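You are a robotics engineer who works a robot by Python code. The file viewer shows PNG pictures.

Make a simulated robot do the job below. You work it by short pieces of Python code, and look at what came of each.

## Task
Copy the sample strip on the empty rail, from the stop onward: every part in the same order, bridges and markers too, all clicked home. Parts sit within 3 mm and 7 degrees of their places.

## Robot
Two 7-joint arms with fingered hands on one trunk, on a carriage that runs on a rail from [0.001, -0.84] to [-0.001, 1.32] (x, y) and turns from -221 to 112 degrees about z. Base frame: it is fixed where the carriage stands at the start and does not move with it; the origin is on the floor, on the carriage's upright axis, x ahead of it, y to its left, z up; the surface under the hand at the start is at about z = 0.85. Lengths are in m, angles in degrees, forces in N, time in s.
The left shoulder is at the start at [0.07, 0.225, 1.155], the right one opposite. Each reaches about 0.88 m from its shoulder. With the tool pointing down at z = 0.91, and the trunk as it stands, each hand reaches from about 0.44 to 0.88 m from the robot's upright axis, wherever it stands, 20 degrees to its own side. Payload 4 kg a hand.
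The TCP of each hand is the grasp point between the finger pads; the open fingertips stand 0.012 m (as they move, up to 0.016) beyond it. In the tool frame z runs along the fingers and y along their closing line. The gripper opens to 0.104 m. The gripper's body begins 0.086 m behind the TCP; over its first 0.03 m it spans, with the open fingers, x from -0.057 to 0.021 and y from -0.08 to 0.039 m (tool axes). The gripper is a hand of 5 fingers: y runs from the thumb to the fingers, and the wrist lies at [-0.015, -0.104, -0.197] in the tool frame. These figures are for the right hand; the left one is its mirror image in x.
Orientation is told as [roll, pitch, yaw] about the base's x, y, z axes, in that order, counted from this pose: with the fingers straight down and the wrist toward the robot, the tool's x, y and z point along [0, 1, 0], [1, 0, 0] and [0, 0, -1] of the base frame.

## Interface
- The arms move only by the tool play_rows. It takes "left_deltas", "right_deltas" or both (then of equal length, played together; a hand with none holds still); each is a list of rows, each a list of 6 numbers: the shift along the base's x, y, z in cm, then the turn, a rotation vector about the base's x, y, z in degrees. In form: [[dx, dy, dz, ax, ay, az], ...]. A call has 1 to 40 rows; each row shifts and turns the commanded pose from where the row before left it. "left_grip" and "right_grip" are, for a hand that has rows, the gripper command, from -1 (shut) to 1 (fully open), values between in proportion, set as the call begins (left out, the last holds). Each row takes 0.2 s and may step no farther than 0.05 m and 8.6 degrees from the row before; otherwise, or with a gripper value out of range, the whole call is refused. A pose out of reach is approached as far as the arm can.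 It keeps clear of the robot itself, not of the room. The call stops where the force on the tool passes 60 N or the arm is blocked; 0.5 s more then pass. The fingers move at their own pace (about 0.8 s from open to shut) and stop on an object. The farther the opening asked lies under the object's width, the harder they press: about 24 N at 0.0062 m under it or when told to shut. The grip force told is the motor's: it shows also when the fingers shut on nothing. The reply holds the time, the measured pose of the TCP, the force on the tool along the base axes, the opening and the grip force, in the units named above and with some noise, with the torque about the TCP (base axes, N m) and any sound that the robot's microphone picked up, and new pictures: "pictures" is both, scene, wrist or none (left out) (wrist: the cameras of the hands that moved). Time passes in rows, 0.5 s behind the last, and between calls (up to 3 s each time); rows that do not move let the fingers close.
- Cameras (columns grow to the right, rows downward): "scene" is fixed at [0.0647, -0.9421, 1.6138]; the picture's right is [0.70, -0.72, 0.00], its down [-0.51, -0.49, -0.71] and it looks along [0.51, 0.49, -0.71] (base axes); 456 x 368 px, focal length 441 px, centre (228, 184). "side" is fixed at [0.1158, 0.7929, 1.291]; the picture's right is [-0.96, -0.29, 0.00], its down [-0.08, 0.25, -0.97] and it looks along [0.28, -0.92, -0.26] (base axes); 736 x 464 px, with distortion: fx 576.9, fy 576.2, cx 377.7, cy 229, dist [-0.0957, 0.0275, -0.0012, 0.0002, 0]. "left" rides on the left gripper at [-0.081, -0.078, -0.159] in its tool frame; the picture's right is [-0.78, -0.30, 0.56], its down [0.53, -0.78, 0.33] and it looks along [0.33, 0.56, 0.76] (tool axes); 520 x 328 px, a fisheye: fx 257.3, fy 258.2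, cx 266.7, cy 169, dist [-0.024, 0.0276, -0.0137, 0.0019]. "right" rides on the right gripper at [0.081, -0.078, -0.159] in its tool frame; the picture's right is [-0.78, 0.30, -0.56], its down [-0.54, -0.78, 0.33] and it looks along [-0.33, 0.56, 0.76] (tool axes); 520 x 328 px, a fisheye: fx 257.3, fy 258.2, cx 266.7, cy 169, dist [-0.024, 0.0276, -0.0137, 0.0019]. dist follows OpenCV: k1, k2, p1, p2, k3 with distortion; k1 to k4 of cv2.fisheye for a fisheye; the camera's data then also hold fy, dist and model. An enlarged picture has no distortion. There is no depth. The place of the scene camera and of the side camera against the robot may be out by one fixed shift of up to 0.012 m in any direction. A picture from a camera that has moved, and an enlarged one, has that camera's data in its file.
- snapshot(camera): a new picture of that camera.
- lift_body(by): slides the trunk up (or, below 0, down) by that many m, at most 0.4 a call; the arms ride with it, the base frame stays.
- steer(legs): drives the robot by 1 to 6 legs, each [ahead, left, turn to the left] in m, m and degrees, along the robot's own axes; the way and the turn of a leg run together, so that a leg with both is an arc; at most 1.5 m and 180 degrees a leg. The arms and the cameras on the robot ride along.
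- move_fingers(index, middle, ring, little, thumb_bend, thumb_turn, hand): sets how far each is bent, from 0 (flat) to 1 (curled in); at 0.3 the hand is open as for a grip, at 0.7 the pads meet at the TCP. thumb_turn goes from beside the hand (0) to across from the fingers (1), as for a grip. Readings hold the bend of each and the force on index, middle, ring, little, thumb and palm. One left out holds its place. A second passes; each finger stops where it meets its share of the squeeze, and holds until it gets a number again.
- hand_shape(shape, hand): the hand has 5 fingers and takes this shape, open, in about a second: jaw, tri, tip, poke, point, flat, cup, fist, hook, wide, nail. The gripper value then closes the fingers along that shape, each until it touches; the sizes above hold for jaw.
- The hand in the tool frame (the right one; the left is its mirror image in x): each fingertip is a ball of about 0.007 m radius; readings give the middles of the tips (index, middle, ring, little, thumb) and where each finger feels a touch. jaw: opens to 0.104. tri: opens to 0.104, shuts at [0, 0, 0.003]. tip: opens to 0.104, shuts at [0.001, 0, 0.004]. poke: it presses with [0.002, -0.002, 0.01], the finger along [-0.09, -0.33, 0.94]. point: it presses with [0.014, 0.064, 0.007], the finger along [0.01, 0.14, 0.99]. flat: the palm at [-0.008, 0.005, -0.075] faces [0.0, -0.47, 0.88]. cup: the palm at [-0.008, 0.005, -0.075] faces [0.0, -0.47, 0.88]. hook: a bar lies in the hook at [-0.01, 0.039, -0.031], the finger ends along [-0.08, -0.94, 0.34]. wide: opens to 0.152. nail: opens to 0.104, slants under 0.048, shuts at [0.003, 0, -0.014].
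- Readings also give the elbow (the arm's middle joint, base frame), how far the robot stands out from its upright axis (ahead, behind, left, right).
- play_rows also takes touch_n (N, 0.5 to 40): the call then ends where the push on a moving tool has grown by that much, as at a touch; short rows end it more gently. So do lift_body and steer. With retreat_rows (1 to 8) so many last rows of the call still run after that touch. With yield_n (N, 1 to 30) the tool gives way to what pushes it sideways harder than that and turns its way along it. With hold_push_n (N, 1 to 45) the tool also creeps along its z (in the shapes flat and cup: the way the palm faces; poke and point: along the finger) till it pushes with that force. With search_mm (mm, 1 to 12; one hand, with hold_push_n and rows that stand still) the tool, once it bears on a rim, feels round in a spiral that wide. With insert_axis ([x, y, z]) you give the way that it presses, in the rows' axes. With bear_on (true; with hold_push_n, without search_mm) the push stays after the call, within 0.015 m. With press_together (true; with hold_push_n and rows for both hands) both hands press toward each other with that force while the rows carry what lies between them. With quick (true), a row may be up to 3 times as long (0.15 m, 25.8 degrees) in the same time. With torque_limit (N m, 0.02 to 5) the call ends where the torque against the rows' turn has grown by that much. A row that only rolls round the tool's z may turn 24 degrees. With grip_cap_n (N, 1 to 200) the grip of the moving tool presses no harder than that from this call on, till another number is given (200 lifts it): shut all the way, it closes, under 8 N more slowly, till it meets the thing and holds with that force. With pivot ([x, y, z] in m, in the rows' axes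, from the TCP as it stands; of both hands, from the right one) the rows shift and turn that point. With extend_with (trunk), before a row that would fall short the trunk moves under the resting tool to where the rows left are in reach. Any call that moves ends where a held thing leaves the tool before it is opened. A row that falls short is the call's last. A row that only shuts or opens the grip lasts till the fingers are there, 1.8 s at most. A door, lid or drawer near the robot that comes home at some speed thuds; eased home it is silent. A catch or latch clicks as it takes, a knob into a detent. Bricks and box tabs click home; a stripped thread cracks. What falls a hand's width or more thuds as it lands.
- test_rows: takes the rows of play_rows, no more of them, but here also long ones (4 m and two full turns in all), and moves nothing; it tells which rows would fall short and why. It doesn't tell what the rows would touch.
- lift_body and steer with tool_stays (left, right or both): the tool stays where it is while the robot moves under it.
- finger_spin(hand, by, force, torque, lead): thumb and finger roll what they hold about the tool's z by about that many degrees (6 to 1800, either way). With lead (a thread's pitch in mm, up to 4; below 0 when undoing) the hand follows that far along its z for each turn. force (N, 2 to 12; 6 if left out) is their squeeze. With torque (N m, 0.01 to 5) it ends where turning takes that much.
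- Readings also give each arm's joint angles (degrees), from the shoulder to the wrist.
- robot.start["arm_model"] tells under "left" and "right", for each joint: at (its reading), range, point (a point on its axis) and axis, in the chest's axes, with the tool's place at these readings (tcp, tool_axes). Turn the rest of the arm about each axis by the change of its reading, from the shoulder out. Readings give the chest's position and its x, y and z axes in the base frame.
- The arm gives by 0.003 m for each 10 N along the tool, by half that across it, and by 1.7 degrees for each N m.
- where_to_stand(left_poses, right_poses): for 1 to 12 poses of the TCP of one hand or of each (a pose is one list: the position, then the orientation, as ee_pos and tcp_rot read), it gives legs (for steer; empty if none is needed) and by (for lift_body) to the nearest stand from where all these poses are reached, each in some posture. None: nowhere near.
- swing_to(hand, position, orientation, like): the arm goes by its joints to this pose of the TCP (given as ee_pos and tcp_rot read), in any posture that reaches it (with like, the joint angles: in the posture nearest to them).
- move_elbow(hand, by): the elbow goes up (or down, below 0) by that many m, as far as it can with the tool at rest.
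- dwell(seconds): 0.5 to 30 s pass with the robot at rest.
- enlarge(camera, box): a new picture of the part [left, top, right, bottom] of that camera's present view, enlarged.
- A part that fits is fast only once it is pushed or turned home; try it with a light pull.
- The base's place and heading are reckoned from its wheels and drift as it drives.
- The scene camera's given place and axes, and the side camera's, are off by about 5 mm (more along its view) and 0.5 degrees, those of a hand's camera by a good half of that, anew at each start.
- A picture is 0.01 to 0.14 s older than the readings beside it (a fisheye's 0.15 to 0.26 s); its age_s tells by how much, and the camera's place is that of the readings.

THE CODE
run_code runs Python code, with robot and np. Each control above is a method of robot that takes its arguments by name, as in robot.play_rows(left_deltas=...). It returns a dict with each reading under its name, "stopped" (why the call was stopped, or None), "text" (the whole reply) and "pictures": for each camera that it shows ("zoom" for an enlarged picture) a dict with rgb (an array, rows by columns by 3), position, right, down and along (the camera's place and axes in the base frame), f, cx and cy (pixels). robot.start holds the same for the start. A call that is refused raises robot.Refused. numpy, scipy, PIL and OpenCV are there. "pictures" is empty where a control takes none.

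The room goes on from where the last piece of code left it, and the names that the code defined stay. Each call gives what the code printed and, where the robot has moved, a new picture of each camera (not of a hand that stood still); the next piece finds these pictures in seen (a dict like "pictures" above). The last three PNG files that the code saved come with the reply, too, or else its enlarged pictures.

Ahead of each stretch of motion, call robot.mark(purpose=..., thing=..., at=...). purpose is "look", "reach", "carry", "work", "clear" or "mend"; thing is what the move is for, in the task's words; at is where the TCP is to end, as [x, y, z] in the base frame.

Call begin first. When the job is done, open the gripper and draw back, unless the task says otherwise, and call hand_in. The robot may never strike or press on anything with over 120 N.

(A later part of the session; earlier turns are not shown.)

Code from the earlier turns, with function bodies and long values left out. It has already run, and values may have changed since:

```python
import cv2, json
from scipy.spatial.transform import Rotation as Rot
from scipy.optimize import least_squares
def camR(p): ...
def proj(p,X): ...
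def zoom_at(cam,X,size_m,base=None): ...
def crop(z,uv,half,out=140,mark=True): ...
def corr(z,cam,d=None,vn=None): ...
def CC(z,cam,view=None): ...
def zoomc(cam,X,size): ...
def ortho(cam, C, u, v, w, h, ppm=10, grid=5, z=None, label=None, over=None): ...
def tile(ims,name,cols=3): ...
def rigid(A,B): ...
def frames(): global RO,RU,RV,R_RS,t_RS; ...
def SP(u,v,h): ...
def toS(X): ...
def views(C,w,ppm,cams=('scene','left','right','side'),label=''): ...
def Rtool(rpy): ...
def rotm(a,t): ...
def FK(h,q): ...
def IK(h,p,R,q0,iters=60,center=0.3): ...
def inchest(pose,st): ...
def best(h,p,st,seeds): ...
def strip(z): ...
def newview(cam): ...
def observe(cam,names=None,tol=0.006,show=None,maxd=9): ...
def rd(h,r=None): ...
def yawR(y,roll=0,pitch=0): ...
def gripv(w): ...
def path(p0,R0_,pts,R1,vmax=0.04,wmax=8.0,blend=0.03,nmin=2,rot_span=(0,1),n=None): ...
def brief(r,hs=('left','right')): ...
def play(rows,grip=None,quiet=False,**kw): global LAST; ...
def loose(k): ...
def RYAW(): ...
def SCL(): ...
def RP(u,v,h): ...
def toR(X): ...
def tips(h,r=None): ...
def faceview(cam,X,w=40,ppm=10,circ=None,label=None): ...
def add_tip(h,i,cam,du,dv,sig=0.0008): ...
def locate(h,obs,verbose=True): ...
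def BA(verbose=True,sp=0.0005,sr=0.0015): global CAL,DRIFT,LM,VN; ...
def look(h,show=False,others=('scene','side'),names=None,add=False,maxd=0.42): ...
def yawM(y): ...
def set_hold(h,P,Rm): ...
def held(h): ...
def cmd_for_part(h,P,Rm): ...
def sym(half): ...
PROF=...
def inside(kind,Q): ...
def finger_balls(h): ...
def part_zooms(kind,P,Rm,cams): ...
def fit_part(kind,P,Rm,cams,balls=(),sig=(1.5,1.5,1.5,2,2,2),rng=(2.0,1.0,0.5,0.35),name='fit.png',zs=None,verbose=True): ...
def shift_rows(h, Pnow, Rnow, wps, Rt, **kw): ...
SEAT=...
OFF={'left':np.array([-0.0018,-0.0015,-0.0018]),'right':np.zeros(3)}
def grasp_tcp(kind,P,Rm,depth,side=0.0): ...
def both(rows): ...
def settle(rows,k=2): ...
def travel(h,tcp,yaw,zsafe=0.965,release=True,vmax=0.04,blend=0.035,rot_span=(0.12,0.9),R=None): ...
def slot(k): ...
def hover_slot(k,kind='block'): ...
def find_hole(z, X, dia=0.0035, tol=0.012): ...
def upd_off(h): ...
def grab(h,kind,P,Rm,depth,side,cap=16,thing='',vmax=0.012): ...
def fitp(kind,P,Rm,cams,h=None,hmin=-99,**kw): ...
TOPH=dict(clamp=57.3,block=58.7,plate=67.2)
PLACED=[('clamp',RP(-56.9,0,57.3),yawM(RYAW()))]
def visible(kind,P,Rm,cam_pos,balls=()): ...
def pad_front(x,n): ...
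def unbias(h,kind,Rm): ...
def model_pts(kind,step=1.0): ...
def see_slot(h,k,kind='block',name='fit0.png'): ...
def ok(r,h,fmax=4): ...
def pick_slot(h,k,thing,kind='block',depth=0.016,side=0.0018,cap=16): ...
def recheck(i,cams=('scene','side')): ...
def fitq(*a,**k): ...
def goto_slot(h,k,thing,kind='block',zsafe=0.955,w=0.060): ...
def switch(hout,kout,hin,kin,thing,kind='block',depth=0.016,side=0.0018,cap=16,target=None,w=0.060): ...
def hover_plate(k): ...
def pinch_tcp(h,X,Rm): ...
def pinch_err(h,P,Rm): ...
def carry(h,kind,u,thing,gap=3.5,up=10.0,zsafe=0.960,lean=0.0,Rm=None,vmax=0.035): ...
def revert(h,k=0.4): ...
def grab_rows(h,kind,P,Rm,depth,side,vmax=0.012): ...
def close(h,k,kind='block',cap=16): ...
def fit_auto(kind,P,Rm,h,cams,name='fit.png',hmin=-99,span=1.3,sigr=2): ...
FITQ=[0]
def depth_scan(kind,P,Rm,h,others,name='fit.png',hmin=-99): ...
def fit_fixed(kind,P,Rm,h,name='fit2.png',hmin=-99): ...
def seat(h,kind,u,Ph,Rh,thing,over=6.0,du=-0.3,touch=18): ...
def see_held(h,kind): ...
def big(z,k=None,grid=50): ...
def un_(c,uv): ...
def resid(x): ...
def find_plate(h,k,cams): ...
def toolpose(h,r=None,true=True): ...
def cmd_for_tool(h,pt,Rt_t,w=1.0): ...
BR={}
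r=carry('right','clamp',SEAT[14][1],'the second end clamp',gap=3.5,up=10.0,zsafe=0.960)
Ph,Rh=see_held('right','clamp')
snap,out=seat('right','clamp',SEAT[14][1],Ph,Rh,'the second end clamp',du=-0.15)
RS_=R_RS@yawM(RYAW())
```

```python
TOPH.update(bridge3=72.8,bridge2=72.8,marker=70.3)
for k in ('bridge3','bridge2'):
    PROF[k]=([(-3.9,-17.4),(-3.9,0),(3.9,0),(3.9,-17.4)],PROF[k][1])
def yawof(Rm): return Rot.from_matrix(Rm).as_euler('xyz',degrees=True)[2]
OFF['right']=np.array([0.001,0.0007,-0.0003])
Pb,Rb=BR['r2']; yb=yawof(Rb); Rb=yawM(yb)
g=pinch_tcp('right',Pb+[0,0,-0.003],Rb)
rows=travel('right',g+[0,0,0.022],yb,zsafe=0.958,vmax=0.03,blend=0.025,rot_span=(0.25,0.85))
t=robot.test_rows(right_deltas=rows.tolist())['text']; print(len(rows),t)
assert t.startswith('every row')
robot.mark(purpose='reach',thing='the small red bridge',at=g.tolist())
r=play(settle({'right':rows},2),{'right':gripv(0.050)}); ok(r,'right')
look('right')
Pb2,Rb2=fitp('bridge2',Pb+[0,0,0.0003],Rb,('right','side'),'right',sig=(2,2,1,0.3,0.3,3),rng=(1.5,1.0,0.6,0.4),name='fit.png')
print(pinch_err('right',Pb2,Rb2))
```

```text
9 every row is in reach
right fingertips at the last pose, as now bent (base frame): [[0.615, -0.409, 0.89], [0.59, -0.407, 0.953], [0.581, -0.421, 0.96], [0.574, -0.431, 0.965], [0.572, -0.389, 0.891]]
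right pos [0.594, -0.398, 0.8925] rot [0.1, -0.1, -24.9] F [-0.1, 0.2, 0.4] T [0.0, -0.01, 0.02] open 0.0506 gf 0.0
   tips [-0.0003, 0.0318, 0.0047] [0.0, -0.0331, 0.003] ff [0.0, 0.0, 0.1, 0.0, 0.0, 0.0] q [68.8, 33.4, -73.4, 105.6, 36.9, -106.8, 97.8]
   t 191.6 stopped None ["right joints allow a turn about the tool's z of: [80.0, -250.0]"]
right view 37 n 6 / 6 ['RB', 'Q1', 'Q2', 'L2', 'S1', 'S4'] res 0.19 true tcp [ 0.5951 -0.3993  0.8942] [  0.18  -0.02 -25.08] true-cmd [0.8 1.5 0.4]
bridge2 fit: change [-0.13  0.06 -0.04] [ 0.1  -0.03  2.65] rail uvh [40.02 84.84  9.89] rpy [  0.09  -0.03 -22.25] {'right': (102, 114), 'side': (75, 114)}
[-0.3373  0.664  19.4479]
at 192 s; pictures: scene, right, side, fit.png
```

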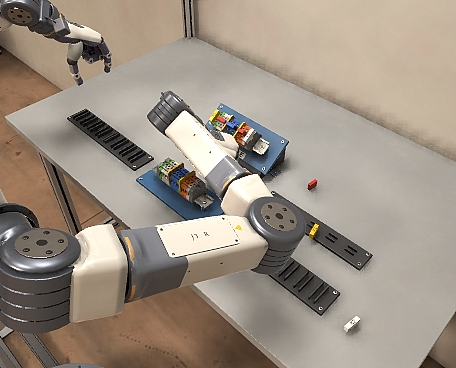

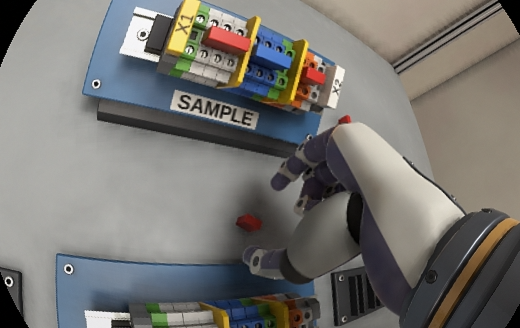

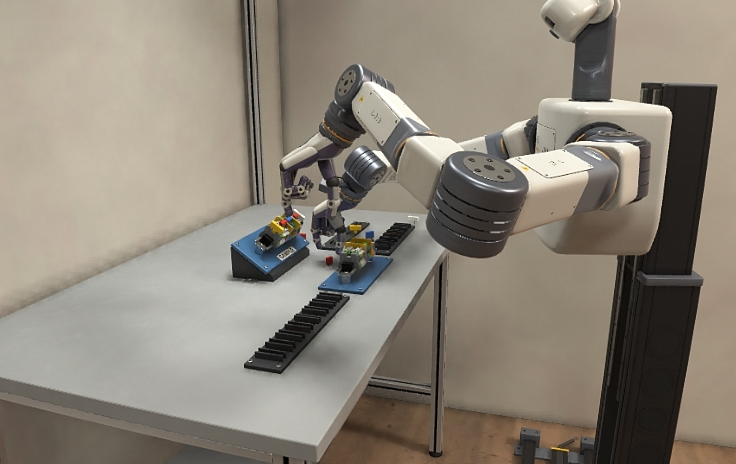

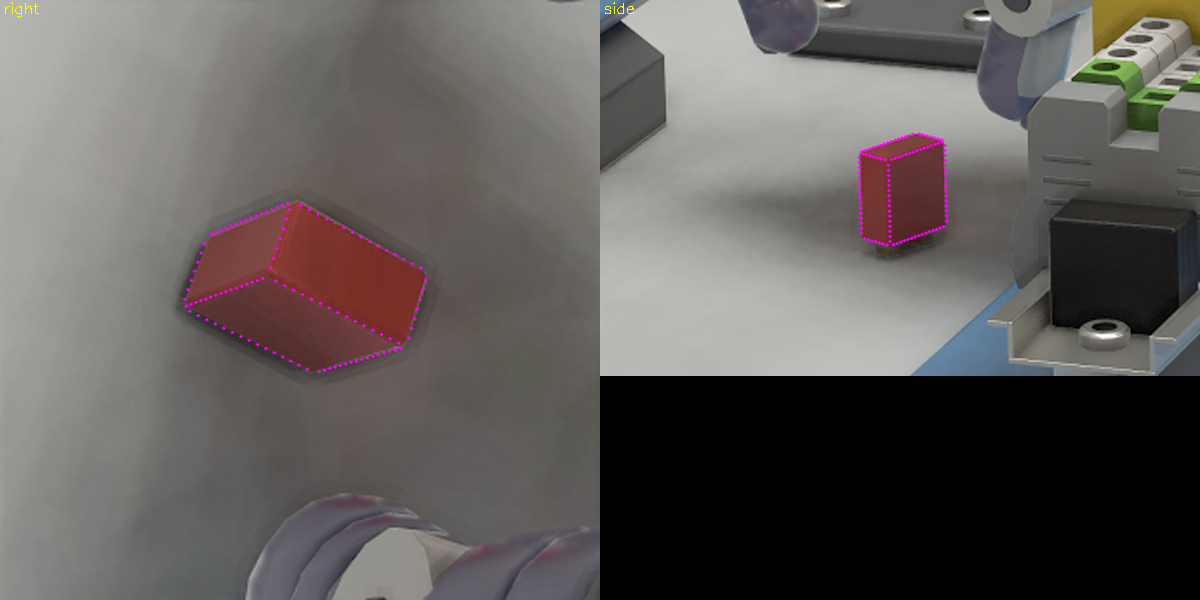

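```python
Rb=yawM(yawof(Rb2)-0.5)
rows,g=grab_rows('right','bridge2',Pb2,Rb,0.0035,0.0,vmax=0.007)
robot.mark(purpose='reach',thing='the small red bridge',at=g.tolist())
r=play(settle({'right':rows},2),{'right':gripv(0.020)}); ok(r,'right')
look('right')
Pb3,Rb3=fitp('bridge2',Pb2,Rb2,('right','side'),'right',sig=(2,2,0.5,0.3,0.3,3),rng=(1.5,1.0,0.6,0.4),name='fit.png')
print(pinch_err('right',Pb3,Rb3), (Rb3.T@(tips('right')-Pb3).T).T*1000)
```

```text
right pos [0.5952, -0.3997, 0.8711] rot [-0.5, 0.1, -22.3] F [0.2, 0.3, 0.3] T [0.0, 0.0, -0.01] open 0.0198 gf 0.0
   tips [0.0, 0.0183, 0.0035] [0.0004, -0.0184, 0.0022] ff [0.1, 0.1, 0.0, 0.0, 0.0, 0.0] q [66.8, 34.2, -74.7, 105.2, 35.1, -103.2, 96.1]
   t 193.5 stopped None ["right joints allow a turn about the tool's z of: [80.0, -250.0]"]
right view 38 n 5 / 5 ['RB', 'RC', 'Q1', 'Q2', 'S1'] res 0.02 true tcp [ 0.5952 -0.4003  0.8706] [ -0.33   0.12 -22.4 ] true-cmd [ 0.8  1.2 -0.3]
bridge2 fit: change [-0.07  0.3  -0.02] [0.02 0.01 3.98] rail uvh [39.71 84.89  9.87] rpy [  0.11  -0.03 -18.27] {'right': (104, 114), 'side': (81, 102)}
[ 0.1088 -0.6353 -4.1483] [[ 18.3833  -1.6202  -5.4954]
 [-18.1791   1.5439  -4.1103]]
at 194 s; pictures: scene, right, side, fit.png
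```

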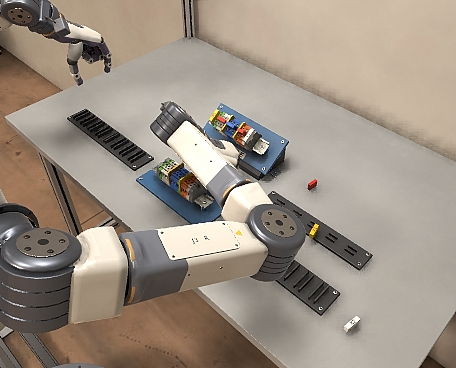

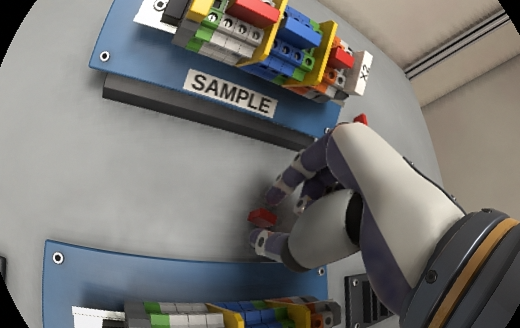

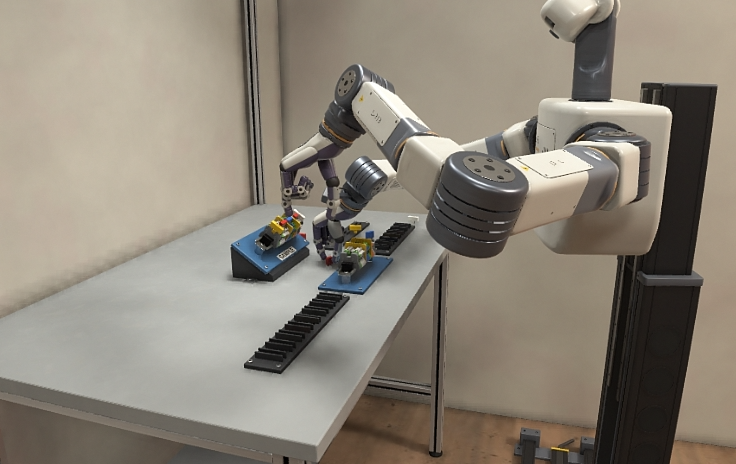

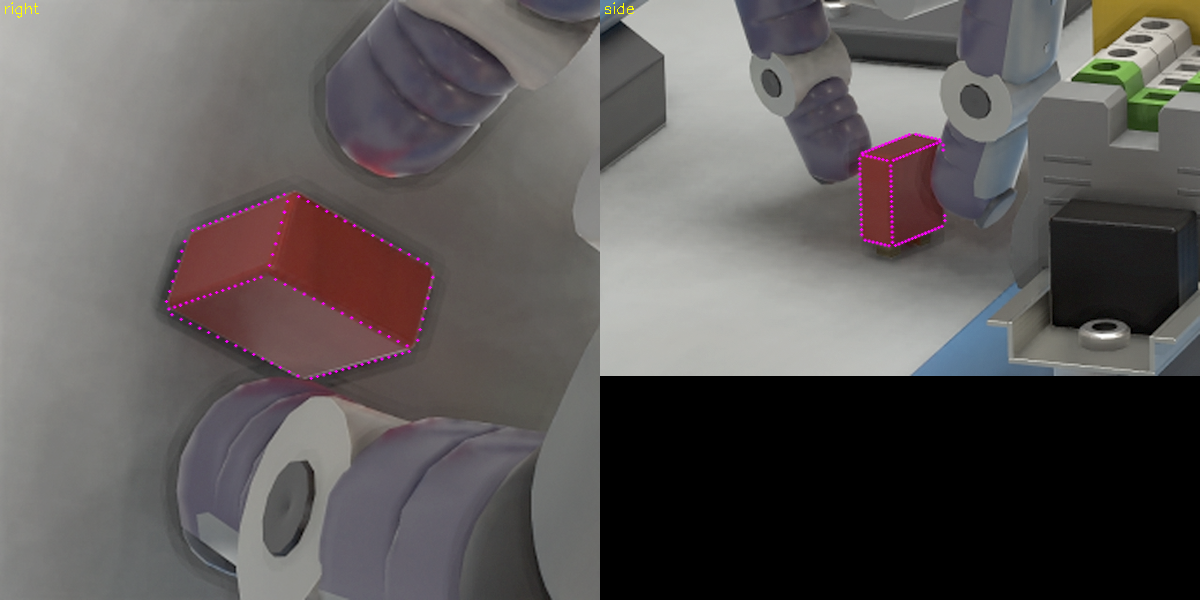

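```python
r=play({'right':np.zeros((1,6))},{'right':-1},grip_cap_n=5); print(r.get('right_touch'))
look('right')
Pb4,Rb4=fitp('bridge2',Pb2,Rb2,('right','side'),'right',sig=(2,2,0.5,2,2,3),rng=(1.5,1.0,0.6,0.4),name='fit.png')
print(pinch_err('right',Pb4,Rb4), (Rb4.T@(tips('right')-Pb4).T).T*1000)
```

```text
right pos [0.5952, -0.3996, 0.8712] rot [-0.5, 0.1, -22.3] F [-0.2, 0.2, 0.3] T [0.0, -0.01, -0.01] open 0.0003 gf 5.4
   tips [0.0004, 0.0081, 0.0052] [-0.0001, -0.0102, 0.0035] ff [5.8, 0.0, 0.0, 0.0, 5.7, 0.0] q [66.8, 34.2, -74.7, 105.2, 35.1, -103.2, 96.1]
   t 194.9 stopped None ["right joints allow a turn about the tool's z of: [80.0, -250.0]"]
[[0.0014, 0.0035, 0.0045], None, None, None, [0.0003, -0.0045, 0.0024]]
right view 39 n 5 / 5 ['RB', 'RC', 'Q1', 'Q2', 'S1'] res 0.02 true tcp [ 0.5952 -0.4002  0.8706] [ -0.33   0.11 -22.39] true-cmd [ 0.8  1.3 -0.3]
bridge2 fit: change [0.03 0.08 0.3 ] [0.14 2.47 3.97] rail uvh [39.96 84.89 10.18] rpy [  0.32   2.42 -18.27] {'right': (74, 85), 'side': (70, 84)}
[ 0.2304 -0.318  -4.4553] [[ 8.4806 -0.1585 -7.1308]
 [-9.8585  0.7282 -6.1703]]
at 195 s; pictures: scene, right, side, fit.png
```

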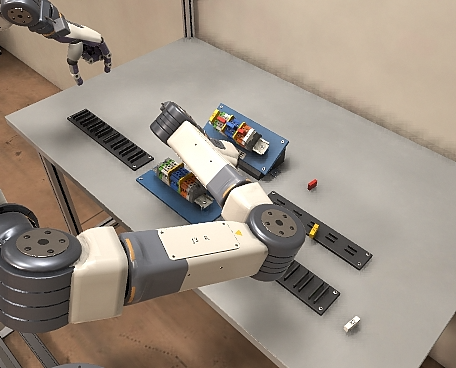

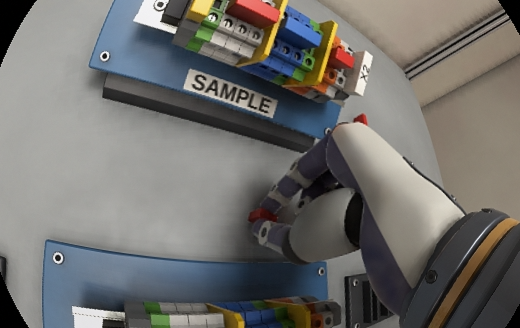

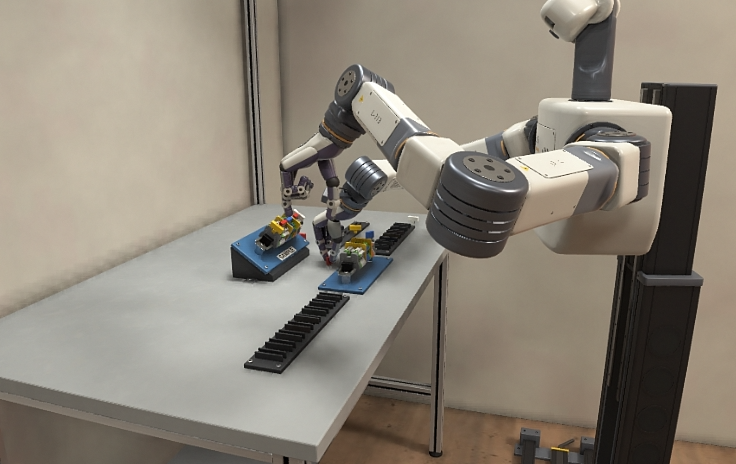

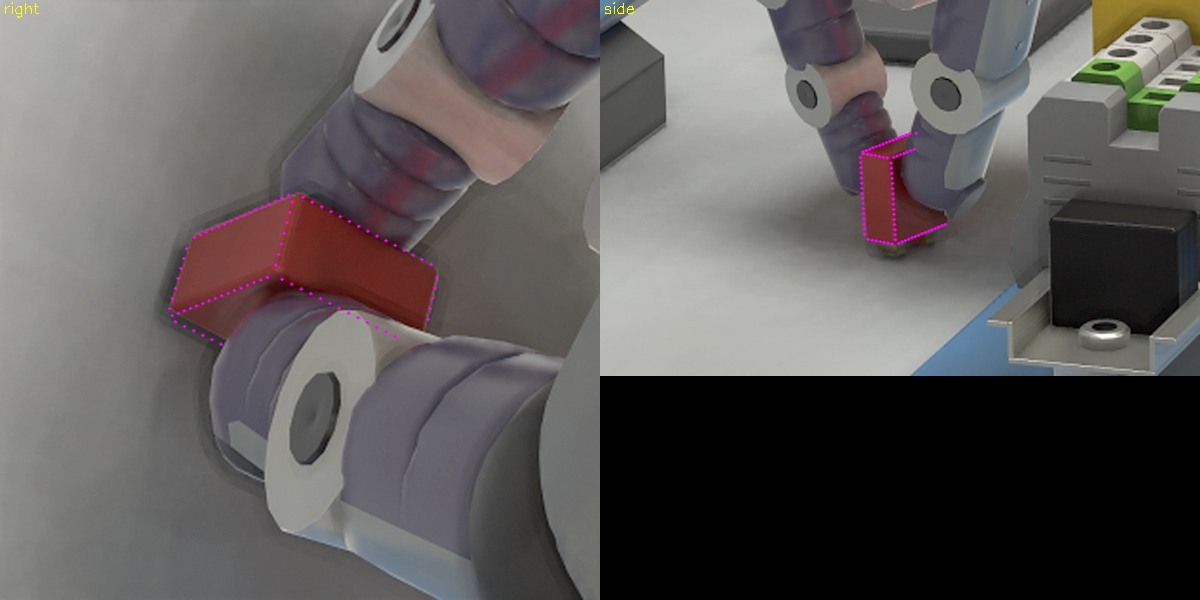

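```python
r=play({'right':np.zeros((1,6))},{'right':-1},grip_cap_n=13); print(r.get('right_touch'))
look('right')
zs=part_zooms('bridge2',Pb4,Rb4,('right','side'))
ims=[]
for c in ('right','side'):
    z=zoomc(c,Pb4-[0,0,0.009],0.032); k=750/max(z['rgb'].shape[:2]); ims.append((255*(cv2.resize(z['rgb'],None,fx=k,fy=k,interpolation=cv2.INTER_CUBIC)/255.)**0.6).astype(np.uint8))
tile(ims,'z.png',2)
```

```text
right pos [0.5952, -0.3997, 0.8712] rot [-0.5, 0.1, -22.3] F [0.5, -0.7, 0.0] T [-0.01, 0.02, 0.01] open 0.0 gf 13.2
   tips [0.0006, 0.0069, 0.005] [-0.0001, -0.0102, 0.0035] ff [14.2, 0.0, 0.1, 0.1, 14.2, 0.0] q [66.8, 34.2, -74.7, 105.2, 35.1, -103.2, 96.0]
   t 195.6 stopped None ["right joints allow a turn about the tool's z of: [80.0, -250.0]"]
[[0.0013, 0.0032, 0.0044], None, None, None, [0.0004, -0.0057, 0.0029]]
right view 40 n 5 / 5 ['RB', 'RC', 'Q1', 'Q2', 'S1'] res 0.03 true tcp [ 0.5951 -0.4002  0.8708] [ -0.32   0.11 -22.4 ] true-cmd [ 0.8  1.3 -0.1]
at 196 s; pictures: scene, side, z.png
```

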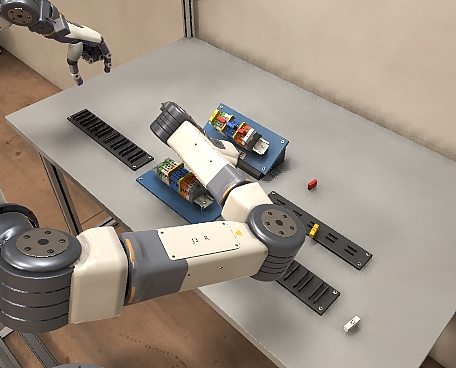

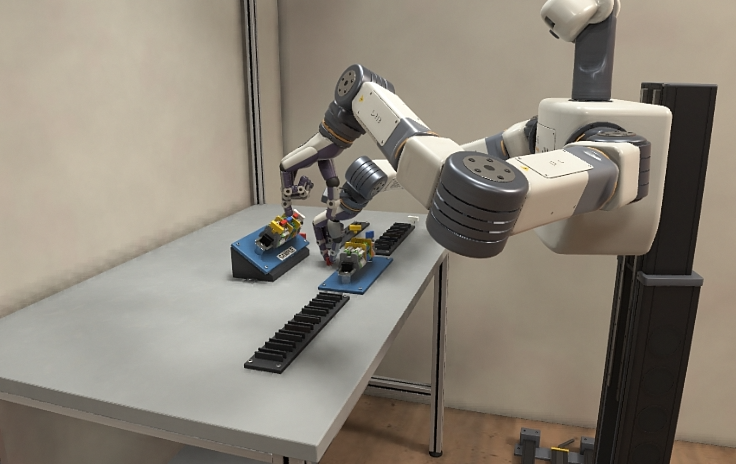

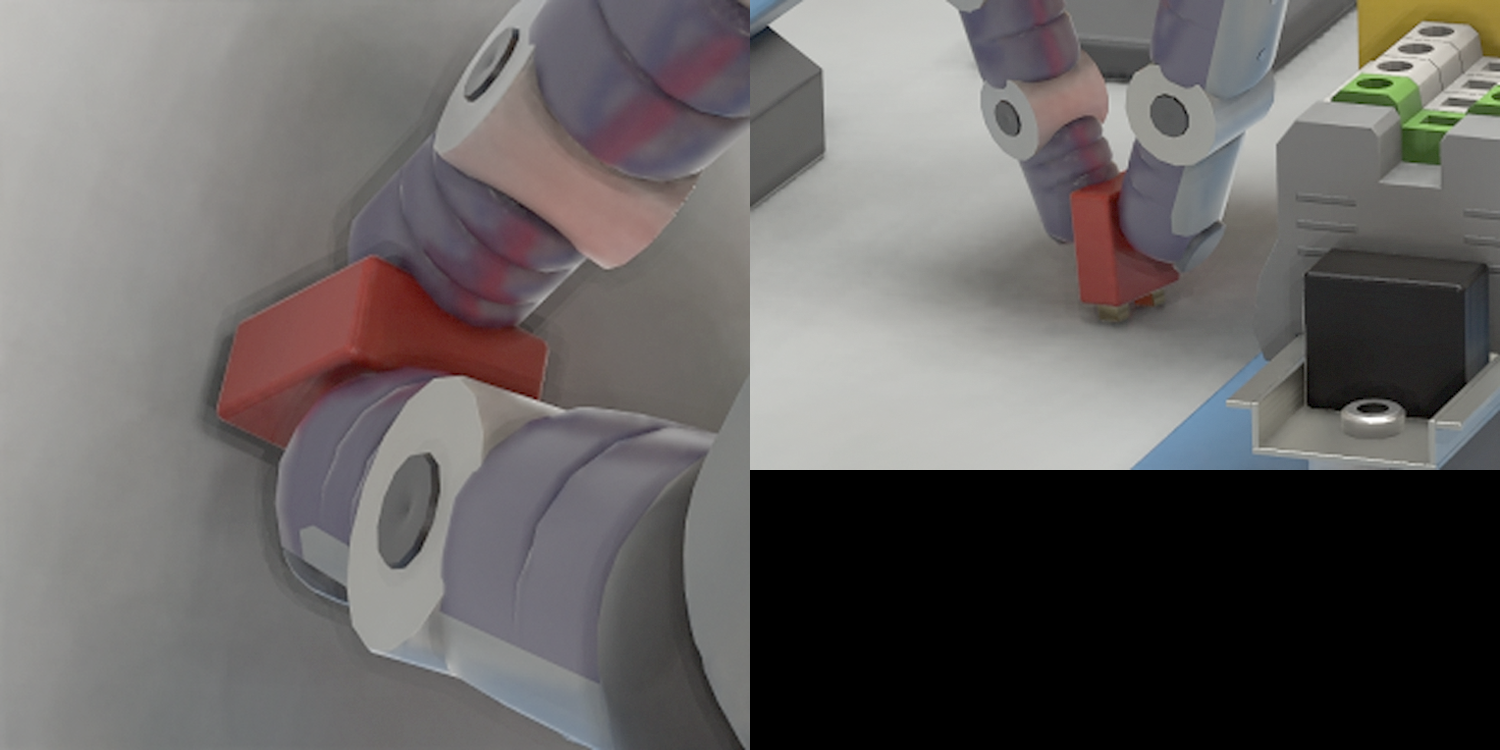

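```python
DIM={'bridge2':[7.8,16.0,17.4,0.6],'bridge3':[7.8,24.8,17.4,0.6],'marker':[32,9,12.2,0.6]}
def box_param(dims,P,Rm,campos,balls=(),hmin=-99,step=0.7,occ=True):
    K=SCL()/1000; E=np.eye(3); out=[]; half=np.array(dims[:3])/2-dims[3]
    for a in range(3):
        b,c=[i for i in range(3) if i!=a]
        for sb in(-1,1):
            for sc in(-1,1):
                n=max(2,int(2*half[a]/step))
                for t in np.linspace(-0.93,0.93,n):
                    s=np.zeros(3); s[a]=t; s[b]=sb; s[c]=sc; q=s*half-[0,0,dims[2]/2]
                    d=Rm.T@(campos-(P+Rm@q*K)); d/=np.linalg.norm(d); v1,v2=sb*d[b]>0,sc*d[c]>0
                    if not(v1 or v2) or q[2]<hmin: continue
                    m=(sb*E[b]+sc*E[c])/2**.5
                    if v1 and v2: o=m; sil=0
                    else: o=np.cross(E[a],d); o/=np.linalg.norm(o); o*=np.sign(o@m); sil=1
                    out.append(np.r_[s,o,E[a],sil])
    A=np.array(out); W=P+box_xyz(A,dims)@Rm.T*K; d=campos-W; d/=np.linalg.norm(d,axis=1)[:,None]; okk=np.ones(len(A),bool)
    for cb,rb in balls:
        s=((cb-W)*d).sum(1); okk&=~((s>-rb*0.5)&(np.linalg.norm(W+d*np.maximum(s,0)[:,None]-cb,axis=1)<rb))
    for k2,P2_,R2_ in (PLACED if occ else []):
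        if np.linalg.norm(P2_-P)<0.0025 or np.linalg.norm(P2_-P)>0.13: continue
        Wl=(W-P2_)@R2_/K; dl=d@R2_; t=PROF[k2][1]/2
        for yy in np.linspace(-t+0.05,t-0.05,max(3,int(t))):
            s=(yy-Wl[:,1])/np.where(np.abs(dl[:,1])<1e-6,1e-6,dl[:,1]); X=Wl+dl*s[:,None]
            for dx,dz in((0,0),(0.5,0),(-0.5,0),(0,-0.5)): okk&=~((s>0)&inside(k2,X+[dx,0,dz]))
    return A[okk]
def box_xyz(A,dims): return A[:,:3]*(np.array(dims[:3])/2-dims[3])-[0,0,dims[2]/2]+A[:,3:6]*dims[3]
def fit_box(kind,P,Rm,cams,h=None,sig=(1.5,1.5,1.5,3,3,4),dsig=(1e-3,)*4,rng=(1.2,0.8,0.5,0.35),hmin=-99,name='fit.png',zs=None,verbose=True,occ=True):
    K=SCL()/1000; D0=np.array(DIM[kind],float); balls=finger_balls(h) if h else ()
    if zs is None:
        zs={c:zoomc(c,P+Rm@[0,0,-D0[2]/2000],0.0016*max(D0[:3].max(),22)) for c in cams}; zs={c:z for c,z in zs.items() if z is not None}
    x=np.zeros(10); sg=np.r_[np.array(sig[:3])/1000,np.radians(sig[3:]),dsig]
    pose=lambda x:(P+Rm@x[:3],Rm@Rot.from_rotvec(x[3:6]).as_matrix(),D0+x[6:])
    G={c:cv2.GaussianBlur(np.sqrt(z['rgb'].astype(np.float32)+4),(0,0),0.9) for c,z in zs.items()}
    for c in G: G[c]=G[c]-0.6*G[c].mean(2,keepdims=True)
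    for rg in rng:
        Pp,Rr,Dm=pose(x); M=[]
        for c,z in zs.items():
            A=box_param(Dm,Pp,Rr,z['position'],balls,hmin,occ=occ)
            if len(A)<3: continue
            W=Pp+box_xyz(A,Dm)@Rr.T*K; uv=proj(z,W); t=proj(z,W+A[:,6:9]@Rr.T*1e-3)-uv; ln=np.linalg.norm(t,axis=1); t/=ln[:,None]; n=np.c_[-t[:,1],t[:,0]]
            sc=z['f']/(camR(z)@(Pp-z['position']))[2]/1000; off=np.linspace(-rg,rg,41)*sc
            def samp(o):
                acc=0
                for a in(-0.3*sc,0,0.3*sc):
                    q=(uv[:,None]+t[:,None]*a+n[:,None]*o[None,:,None]).astype(np.float32); acc=acc+cv2.remap(G[c],q[...,0],q[...,1],cv2.INTER_LINEAR,borderMode=cv2.BORDER_REPLICATE)
                return acc/3
            g=np.linalg.norm(samp(off+1)-samp(off-1),axis=2); k=(g*np.exp(-0.5*(off/sc/rg/1.2)**2)).argmax(1); gm=g[np.arange(len(k)),k]
            okk=(gm>0.12)&(k>0)&(k<40)&(ln>0.25*sc); w=np.minimum(1,gm/0.8)*np.where(A[:,9]>0,1,0.12)
            M.append((c,z,A[okk],n[okk],uv[okk]+n[okk]*off[k[okk]][:,None],sc,w[okk],A))
        def err(x,z,A,n,m,sc):
            Pp,Rr,Dm=pose(x); return ((np.atleast_2d(proj(z,Pp+box_xyz(A,Dm)@Rr.T*K))-m)*n).sum(1)/sc
        res=lambda x:np.concatenate([err(x,z,A,n,m,sc)*np.sqrt(w)/0.2 for c,z,A,n,m,sc,w,_ in M if len(A)]+[x/sg])
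        x=least_squares(res,x,x_scale=sg,loss='cauchy',f_scale=max(rg/0.2/4,0.5)).x
    Pp,Rr,Dm=pose(x); ims=[]; st={}
    for c,z,A,n,m,sc,w,A0 in M:
        e=np.abs(err(x,z,A,n,m,sc)) if len(A) else np.zeros(0); st[c]=(int(((e<0.12)&(A[:,9]>0)).sum()),int(A0[:,9].sum()))
        k=600/max(z['rgb'].shape[:2]); im=(255*(cv2.resize(z['rgb'],None,fx=k,fy=k,interpolation=cv2.INTER_CUBIC)/255.)**0.7).astype(np.uint8)
        for q,a in zip(np.atleast_2d(proj(z,Pp+box_xyz(A0,Dm)@Rr.T*K)),A0): cv2.circle(im,tuple(int(b) for b in np.round(((q+0.5)*k-0.5)*8)),8,(0,255,0) if a[9] else (0,255,255),-1,cv2.LINE_AA,3)
        cv2.putText(im,c,(3,13),0,0.5,(255,255,0),1); ims.append(im)
    if name and ims: tile(ims,name,3)
    FITQ[0]=sum(a for a,b in st.values())/max(1,sum(b for a,b in st.values()))
    if verbose: print(kind,'box: change',(x[:3]*1000).round(2),np.degrees(x[3:6]).round(2),'dims',Dm.round(2),'uvh',toR(Pp).round(2),'rpy',(Rot.from_matrix(yawM(-RYAW())@Rr).as_euler('xyz',degrees=True)).round(2),st)
    return Pp,Rr
fit_box('bridge3',SP(-29.9,0,72.8),RS_,('right','scene','side'),None,sig=(1,1,1,.05,.05,.05),dsig=(1,1,1e-3,0.4),hmin=-9,name='a.png',occ=False)
fit_box('bridge2',SP(34.1,0,72.8),RS_,('right','scene','side'),None,sig=(1,1,1,.05,.05,.05),dsig=(1,1,1e-3,0.4),hmin=-9,name=None,occ=False)
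fit_box('bridge3',BR['r3'][0],yawM(yawof(BR['r3'][1])),('scene',),None,sig=(2,2,.3,.05,.05,3),dsig=(1,1,1,0.4),name=None)
fit_box('bridge3',BR['b3'][0],yawM(yawof(BR['b3'][1])),('side',),None,sig=(.3,.3,1,.05,.05,1),dsig=(1,1,1,0.4),name='b.png')
Pb5,Rb5=fit_box('bridge2',Pb4,Rb4,('right','side'),'right',dsig=(0.5,0.5,0.5,0.1),name='c.png')
```

```text
bridge3 box: change [-0.03 -0.01  0.22] [-0.01  0.    0.  ] dims [ 7.99 24.75 17.4   0.58] uvh [-29.91 162.96 108.05] rpy [ -0.01 -34.99   0.  ] {'right': (59, 66), 'scene': (66, 66), 'side': (65, 66)}
bridge2 box: change [ 0.01 -0.27  0.1 ] [-0.   -0.    0.01] dims [ 7.96 15.84 17.4   0.51] uvh [ 34.35 163.06 107.98] rpy [ -0.01 -35.     0.01] {'right': (44, 54), 'scene': (54, 54), 'side': (49, 54)}
bridge3 box: change [ 0.06 -0.16  0.  ] [ 0.   -0.   -0.12] dims [ 7.95 24.59 17.82  0.52] uvh [209.26 232.37   9.52] rpy [ 0.   -0.   84.96] {'scene': (130, 130)}
bridge3 box: change [-0.05 -0.07  0.48] [-0.   -0.    1.02] dims [ 8.81 24.74 17.93  1.36] uvh [281.29  61.74  10.02] rpy [ -0.    -0.   -29.74] {'side': (101, 120)}
bridge2 box: change [ 0.07 -0.22 -0.14] [-0.53  2.52  1.35] dims [ 7.93 15.92 17.71  0.6 ] uvh [40.19 84.89 10.04] rpy [ -0.13   4.94 -16.92] {'right': (56, 60), 'side': (59, 73)}
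at 196 s; pictures: a.png, b.png, c.png
```

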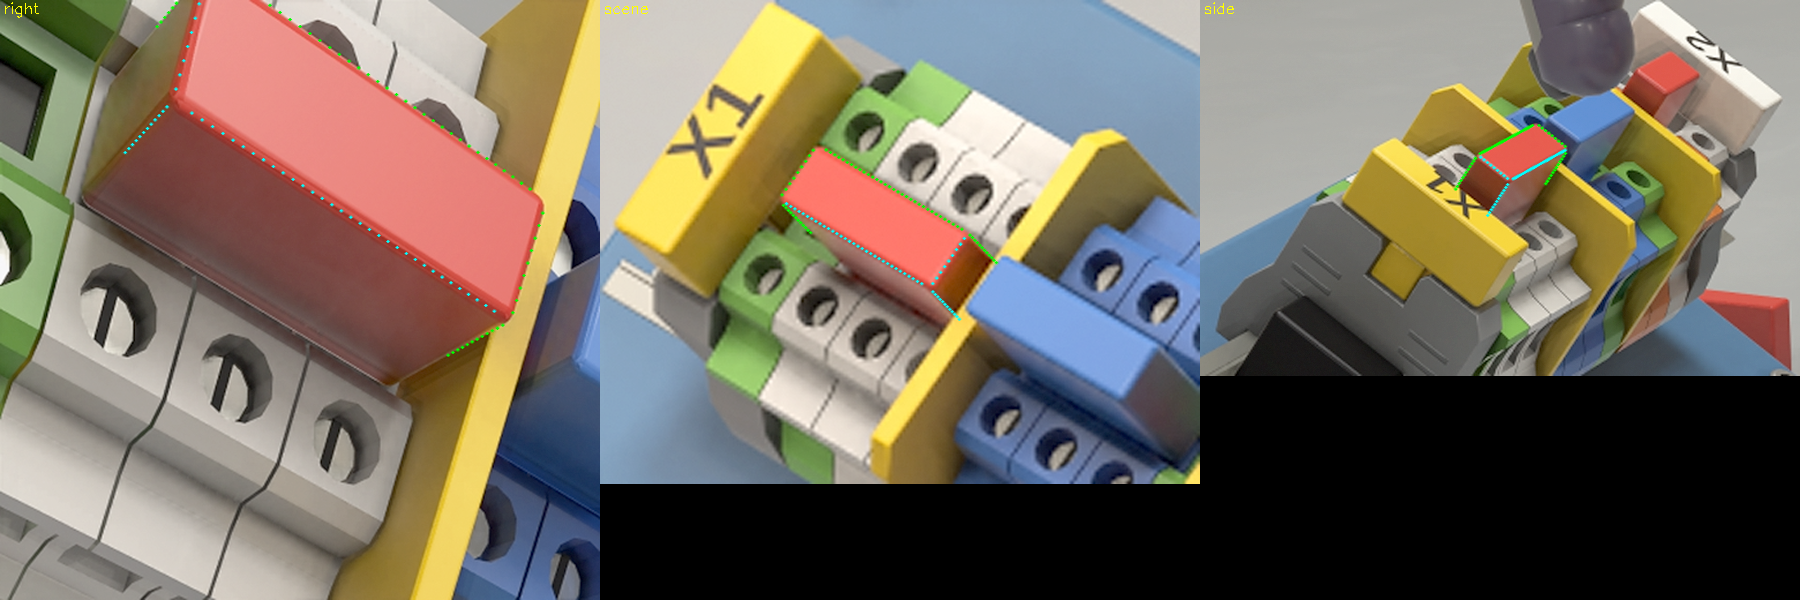

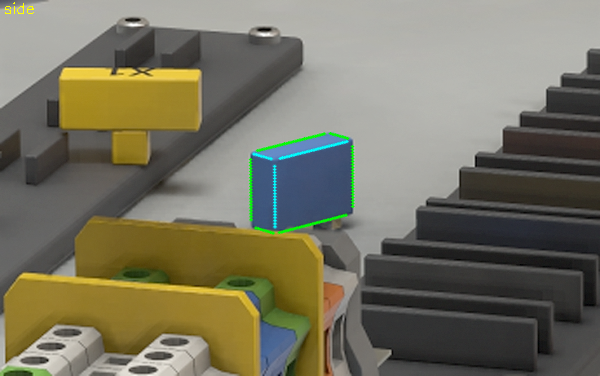

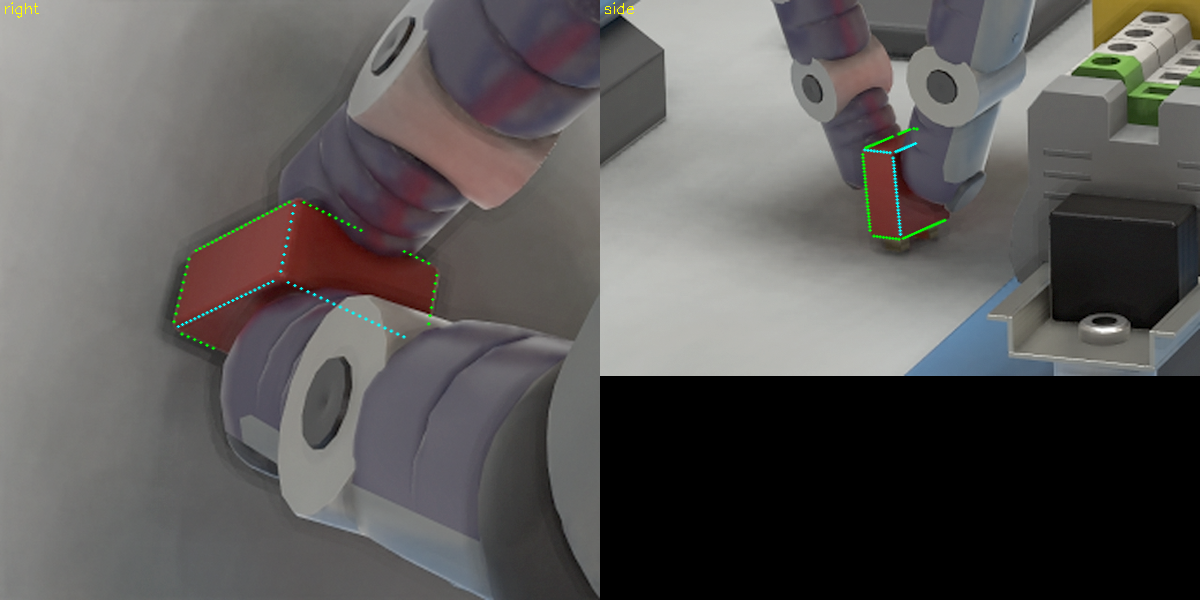

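```python
DIM['bridge2']=[7.95,15.9,17.8,0.55]; DIM['bridge3']=[7.95,24.7,17.8,0.55]; TOPH.update(bridge3=72.9,bridge2=72.9)
Pb5,Rb5=fit_box('bridge2',Pb5,Rb5,('right','side'),'right',name=None)
set_hold('right',Pb5,Rb5); print((Rb5.T@(tips('right')-Pb5).T).T*1000)
r=carry('right','bridge2',34.2,'the small red bridge',gap=2.5,up=9.0,zsafe=0.957,vmax=0.025); ok(r,'right')
look('right'); P,Rm=held('right'); print('expected',toR(P).round(2))
Ph,Rh=fit_box('bridge2',P,Rm,('right','side'),'right')
```

```text
bridge2 box: change [-0.12  0.08  0.11] [-0.24  0.01 -0.29] dims [ 7.95 15.9  17.8   0.55] uvh [40.08 84.8  10.16] rpy [ -0.4    4.94 -17.2 ] {'right': (50, 62), 'side': (55, 74)}
[[ 7.5912  0.1732 -6.4842]
 [-9.5645  1.0822 -6.4177]]
right pos [0.5104, -0.397, 0.9422] rot [0.7, -4.6, -5.5] F [-0.9, -0.5, -0.6] T [0.02, -0.02, -0.01] open 0.0 gf 12.9
   tips [0.0006, 0.0069, 0.005] [-0.0001, -0.0102, 0.0035] ff [14.2, 0.0, 0.0, 0.0, 14.2, 0.0] q [69.1, 40.0, -72.6, 128.8, 36.7, -107.9, 92.1]
   t 197.9 stopped None ["right joints allow a turn about the tool's z of: [70.0, -260.0]"]
right view 41 n 11 / 12 ['RA', 'RB', 'RD', 'RS1', 'Q1', 'L1', 'L2', 'S1', 'S2', 'S3', 'S4'] res 0.04 true tcp [ 0.5112 -0.3972  0.9417] [ 0.91 -4.63 -5.61] true-cmd [ 1.   1.1 -0.5]
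expected [36.85  0.26 81.52]
bridge2 box: change [0.2  0.06 0.1 ] [-0.04  0.34 -0.21] dims [ 7.95 15.9  17.8   0.55] uvh [36.79  0.46 81.62] rpy [ 0.34  0.45 -0.54] {'right': (46, 62), 'side': (37, 53)}
at 198 s; pictures: scene, right, side, fit.png
```

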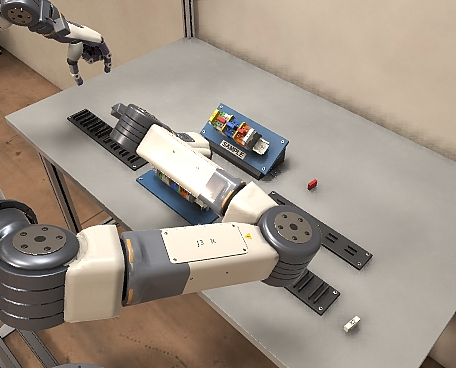

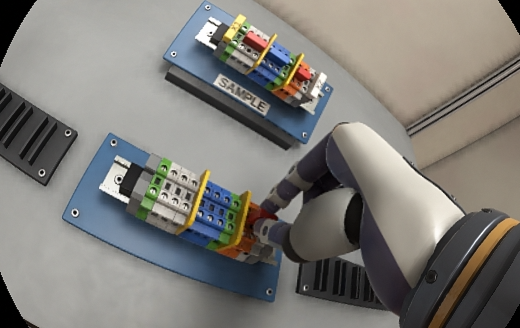

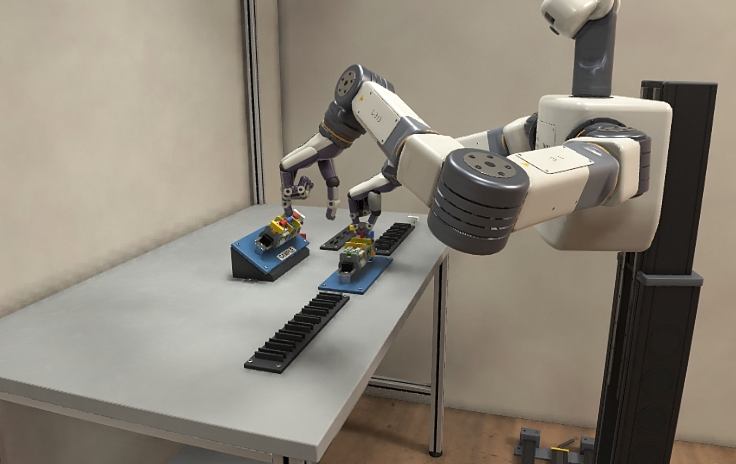

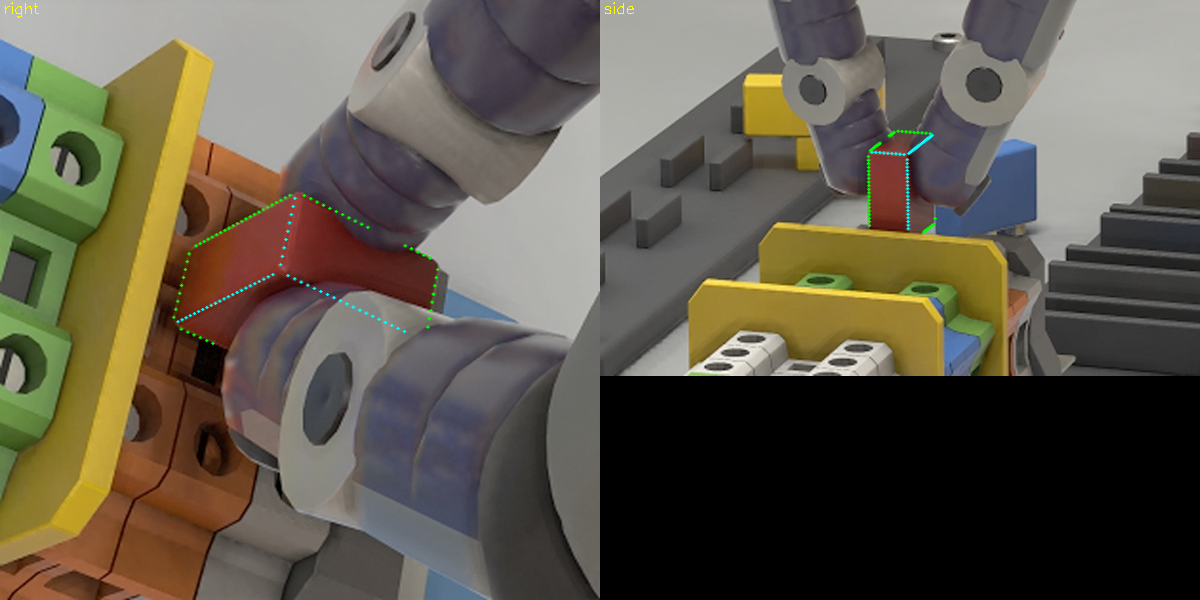

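```python
def seat_box(h,kind,u,Ph,Rh,thing,over=5.0,touch=15,v=0.0,pre=5.5,cams=('right','side'),yaw=0.0):
    top=TOPH[kind]
    robot.mark(purpose='work',thing='click '+thing+' home',at=(toolpose(h)[0]+RP(u,v,top)-Ph).tolist())
    rows=shift_rows(h,Ph,Rh,[RP(u,v,top+pre),RP(u,v,top-over)],yawM(RYAW()+yaw),vmax=0.003,blend=0.0012,rot_span=(0,0.25))
    r=play({h:np.r_[rows,np.zeros((1,6))]},touch_n=touch); print(r.get(h+'_touch'))
    snap=any(w in r['text'] for w in('snap','click'))
    look(h)
    out=fit_box(kind,RP(u,v,top+(0 if snap else 1)),yawM(RYAW()),cams,h,name='fit_seat.png')
    if snap: PLACED.append((kind,)+out)
    print('SNAP',snap); return snap,out
snap,out=seat_box('right','bridge2',34.2,Ph,Rh,'the small red bridge')
```

```text
right pos [0.5106, -0.3955, 0.9336] rot [0.7, -5.3, -4.6] F [-0.3, -0.5, 8.4] T [0.03, 0.06, 0.0] open 0.0 gf 13.0
   tips [0.0006, 0.0069, 0.005] [-0.0001, -0.0102, 0.0035] ff [14.8, 0.1, 0.0, 0.0, 17.3, 0.0] q [68.8, 40.0, -74.6, 128.7, 34.9, -106.3, 92.4]
   t 199.7 stopped None ["right joints allow a turn about the tool's z of: [70.0, -260.0]", 'heard: snap']
[[0.001, 0.0039, 0.0048], None, None, None, [0.0007, -0.0061, 0.0045]]
right view 42 n 11 / 11 ['RA', 'RB', 'RD', 'RS1', 'Q1', 'L1', 'L2', 'S1', 'S2', 'S3', 'S4'] res 0.05 true tcp [ 0.5104 -0.3947  0.9327] [ 0.71 -5.25 -4.87] true-cmd [0.7 1.1 4.1]
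bridge2 box: change [-0.2   0.06 -0.08] [ 0.22 -0.03 -0.92] dims [ 7.95 15.9  17.8   0.55] uvh [34.14 -0.2  72.82] rpy [ 0.22 -0.03 -0.92] {'right': (25, 33), 'side': (25, 31)}
SNAP True
at 200 s; pictures: scene, right, side, fit_seat.png
```

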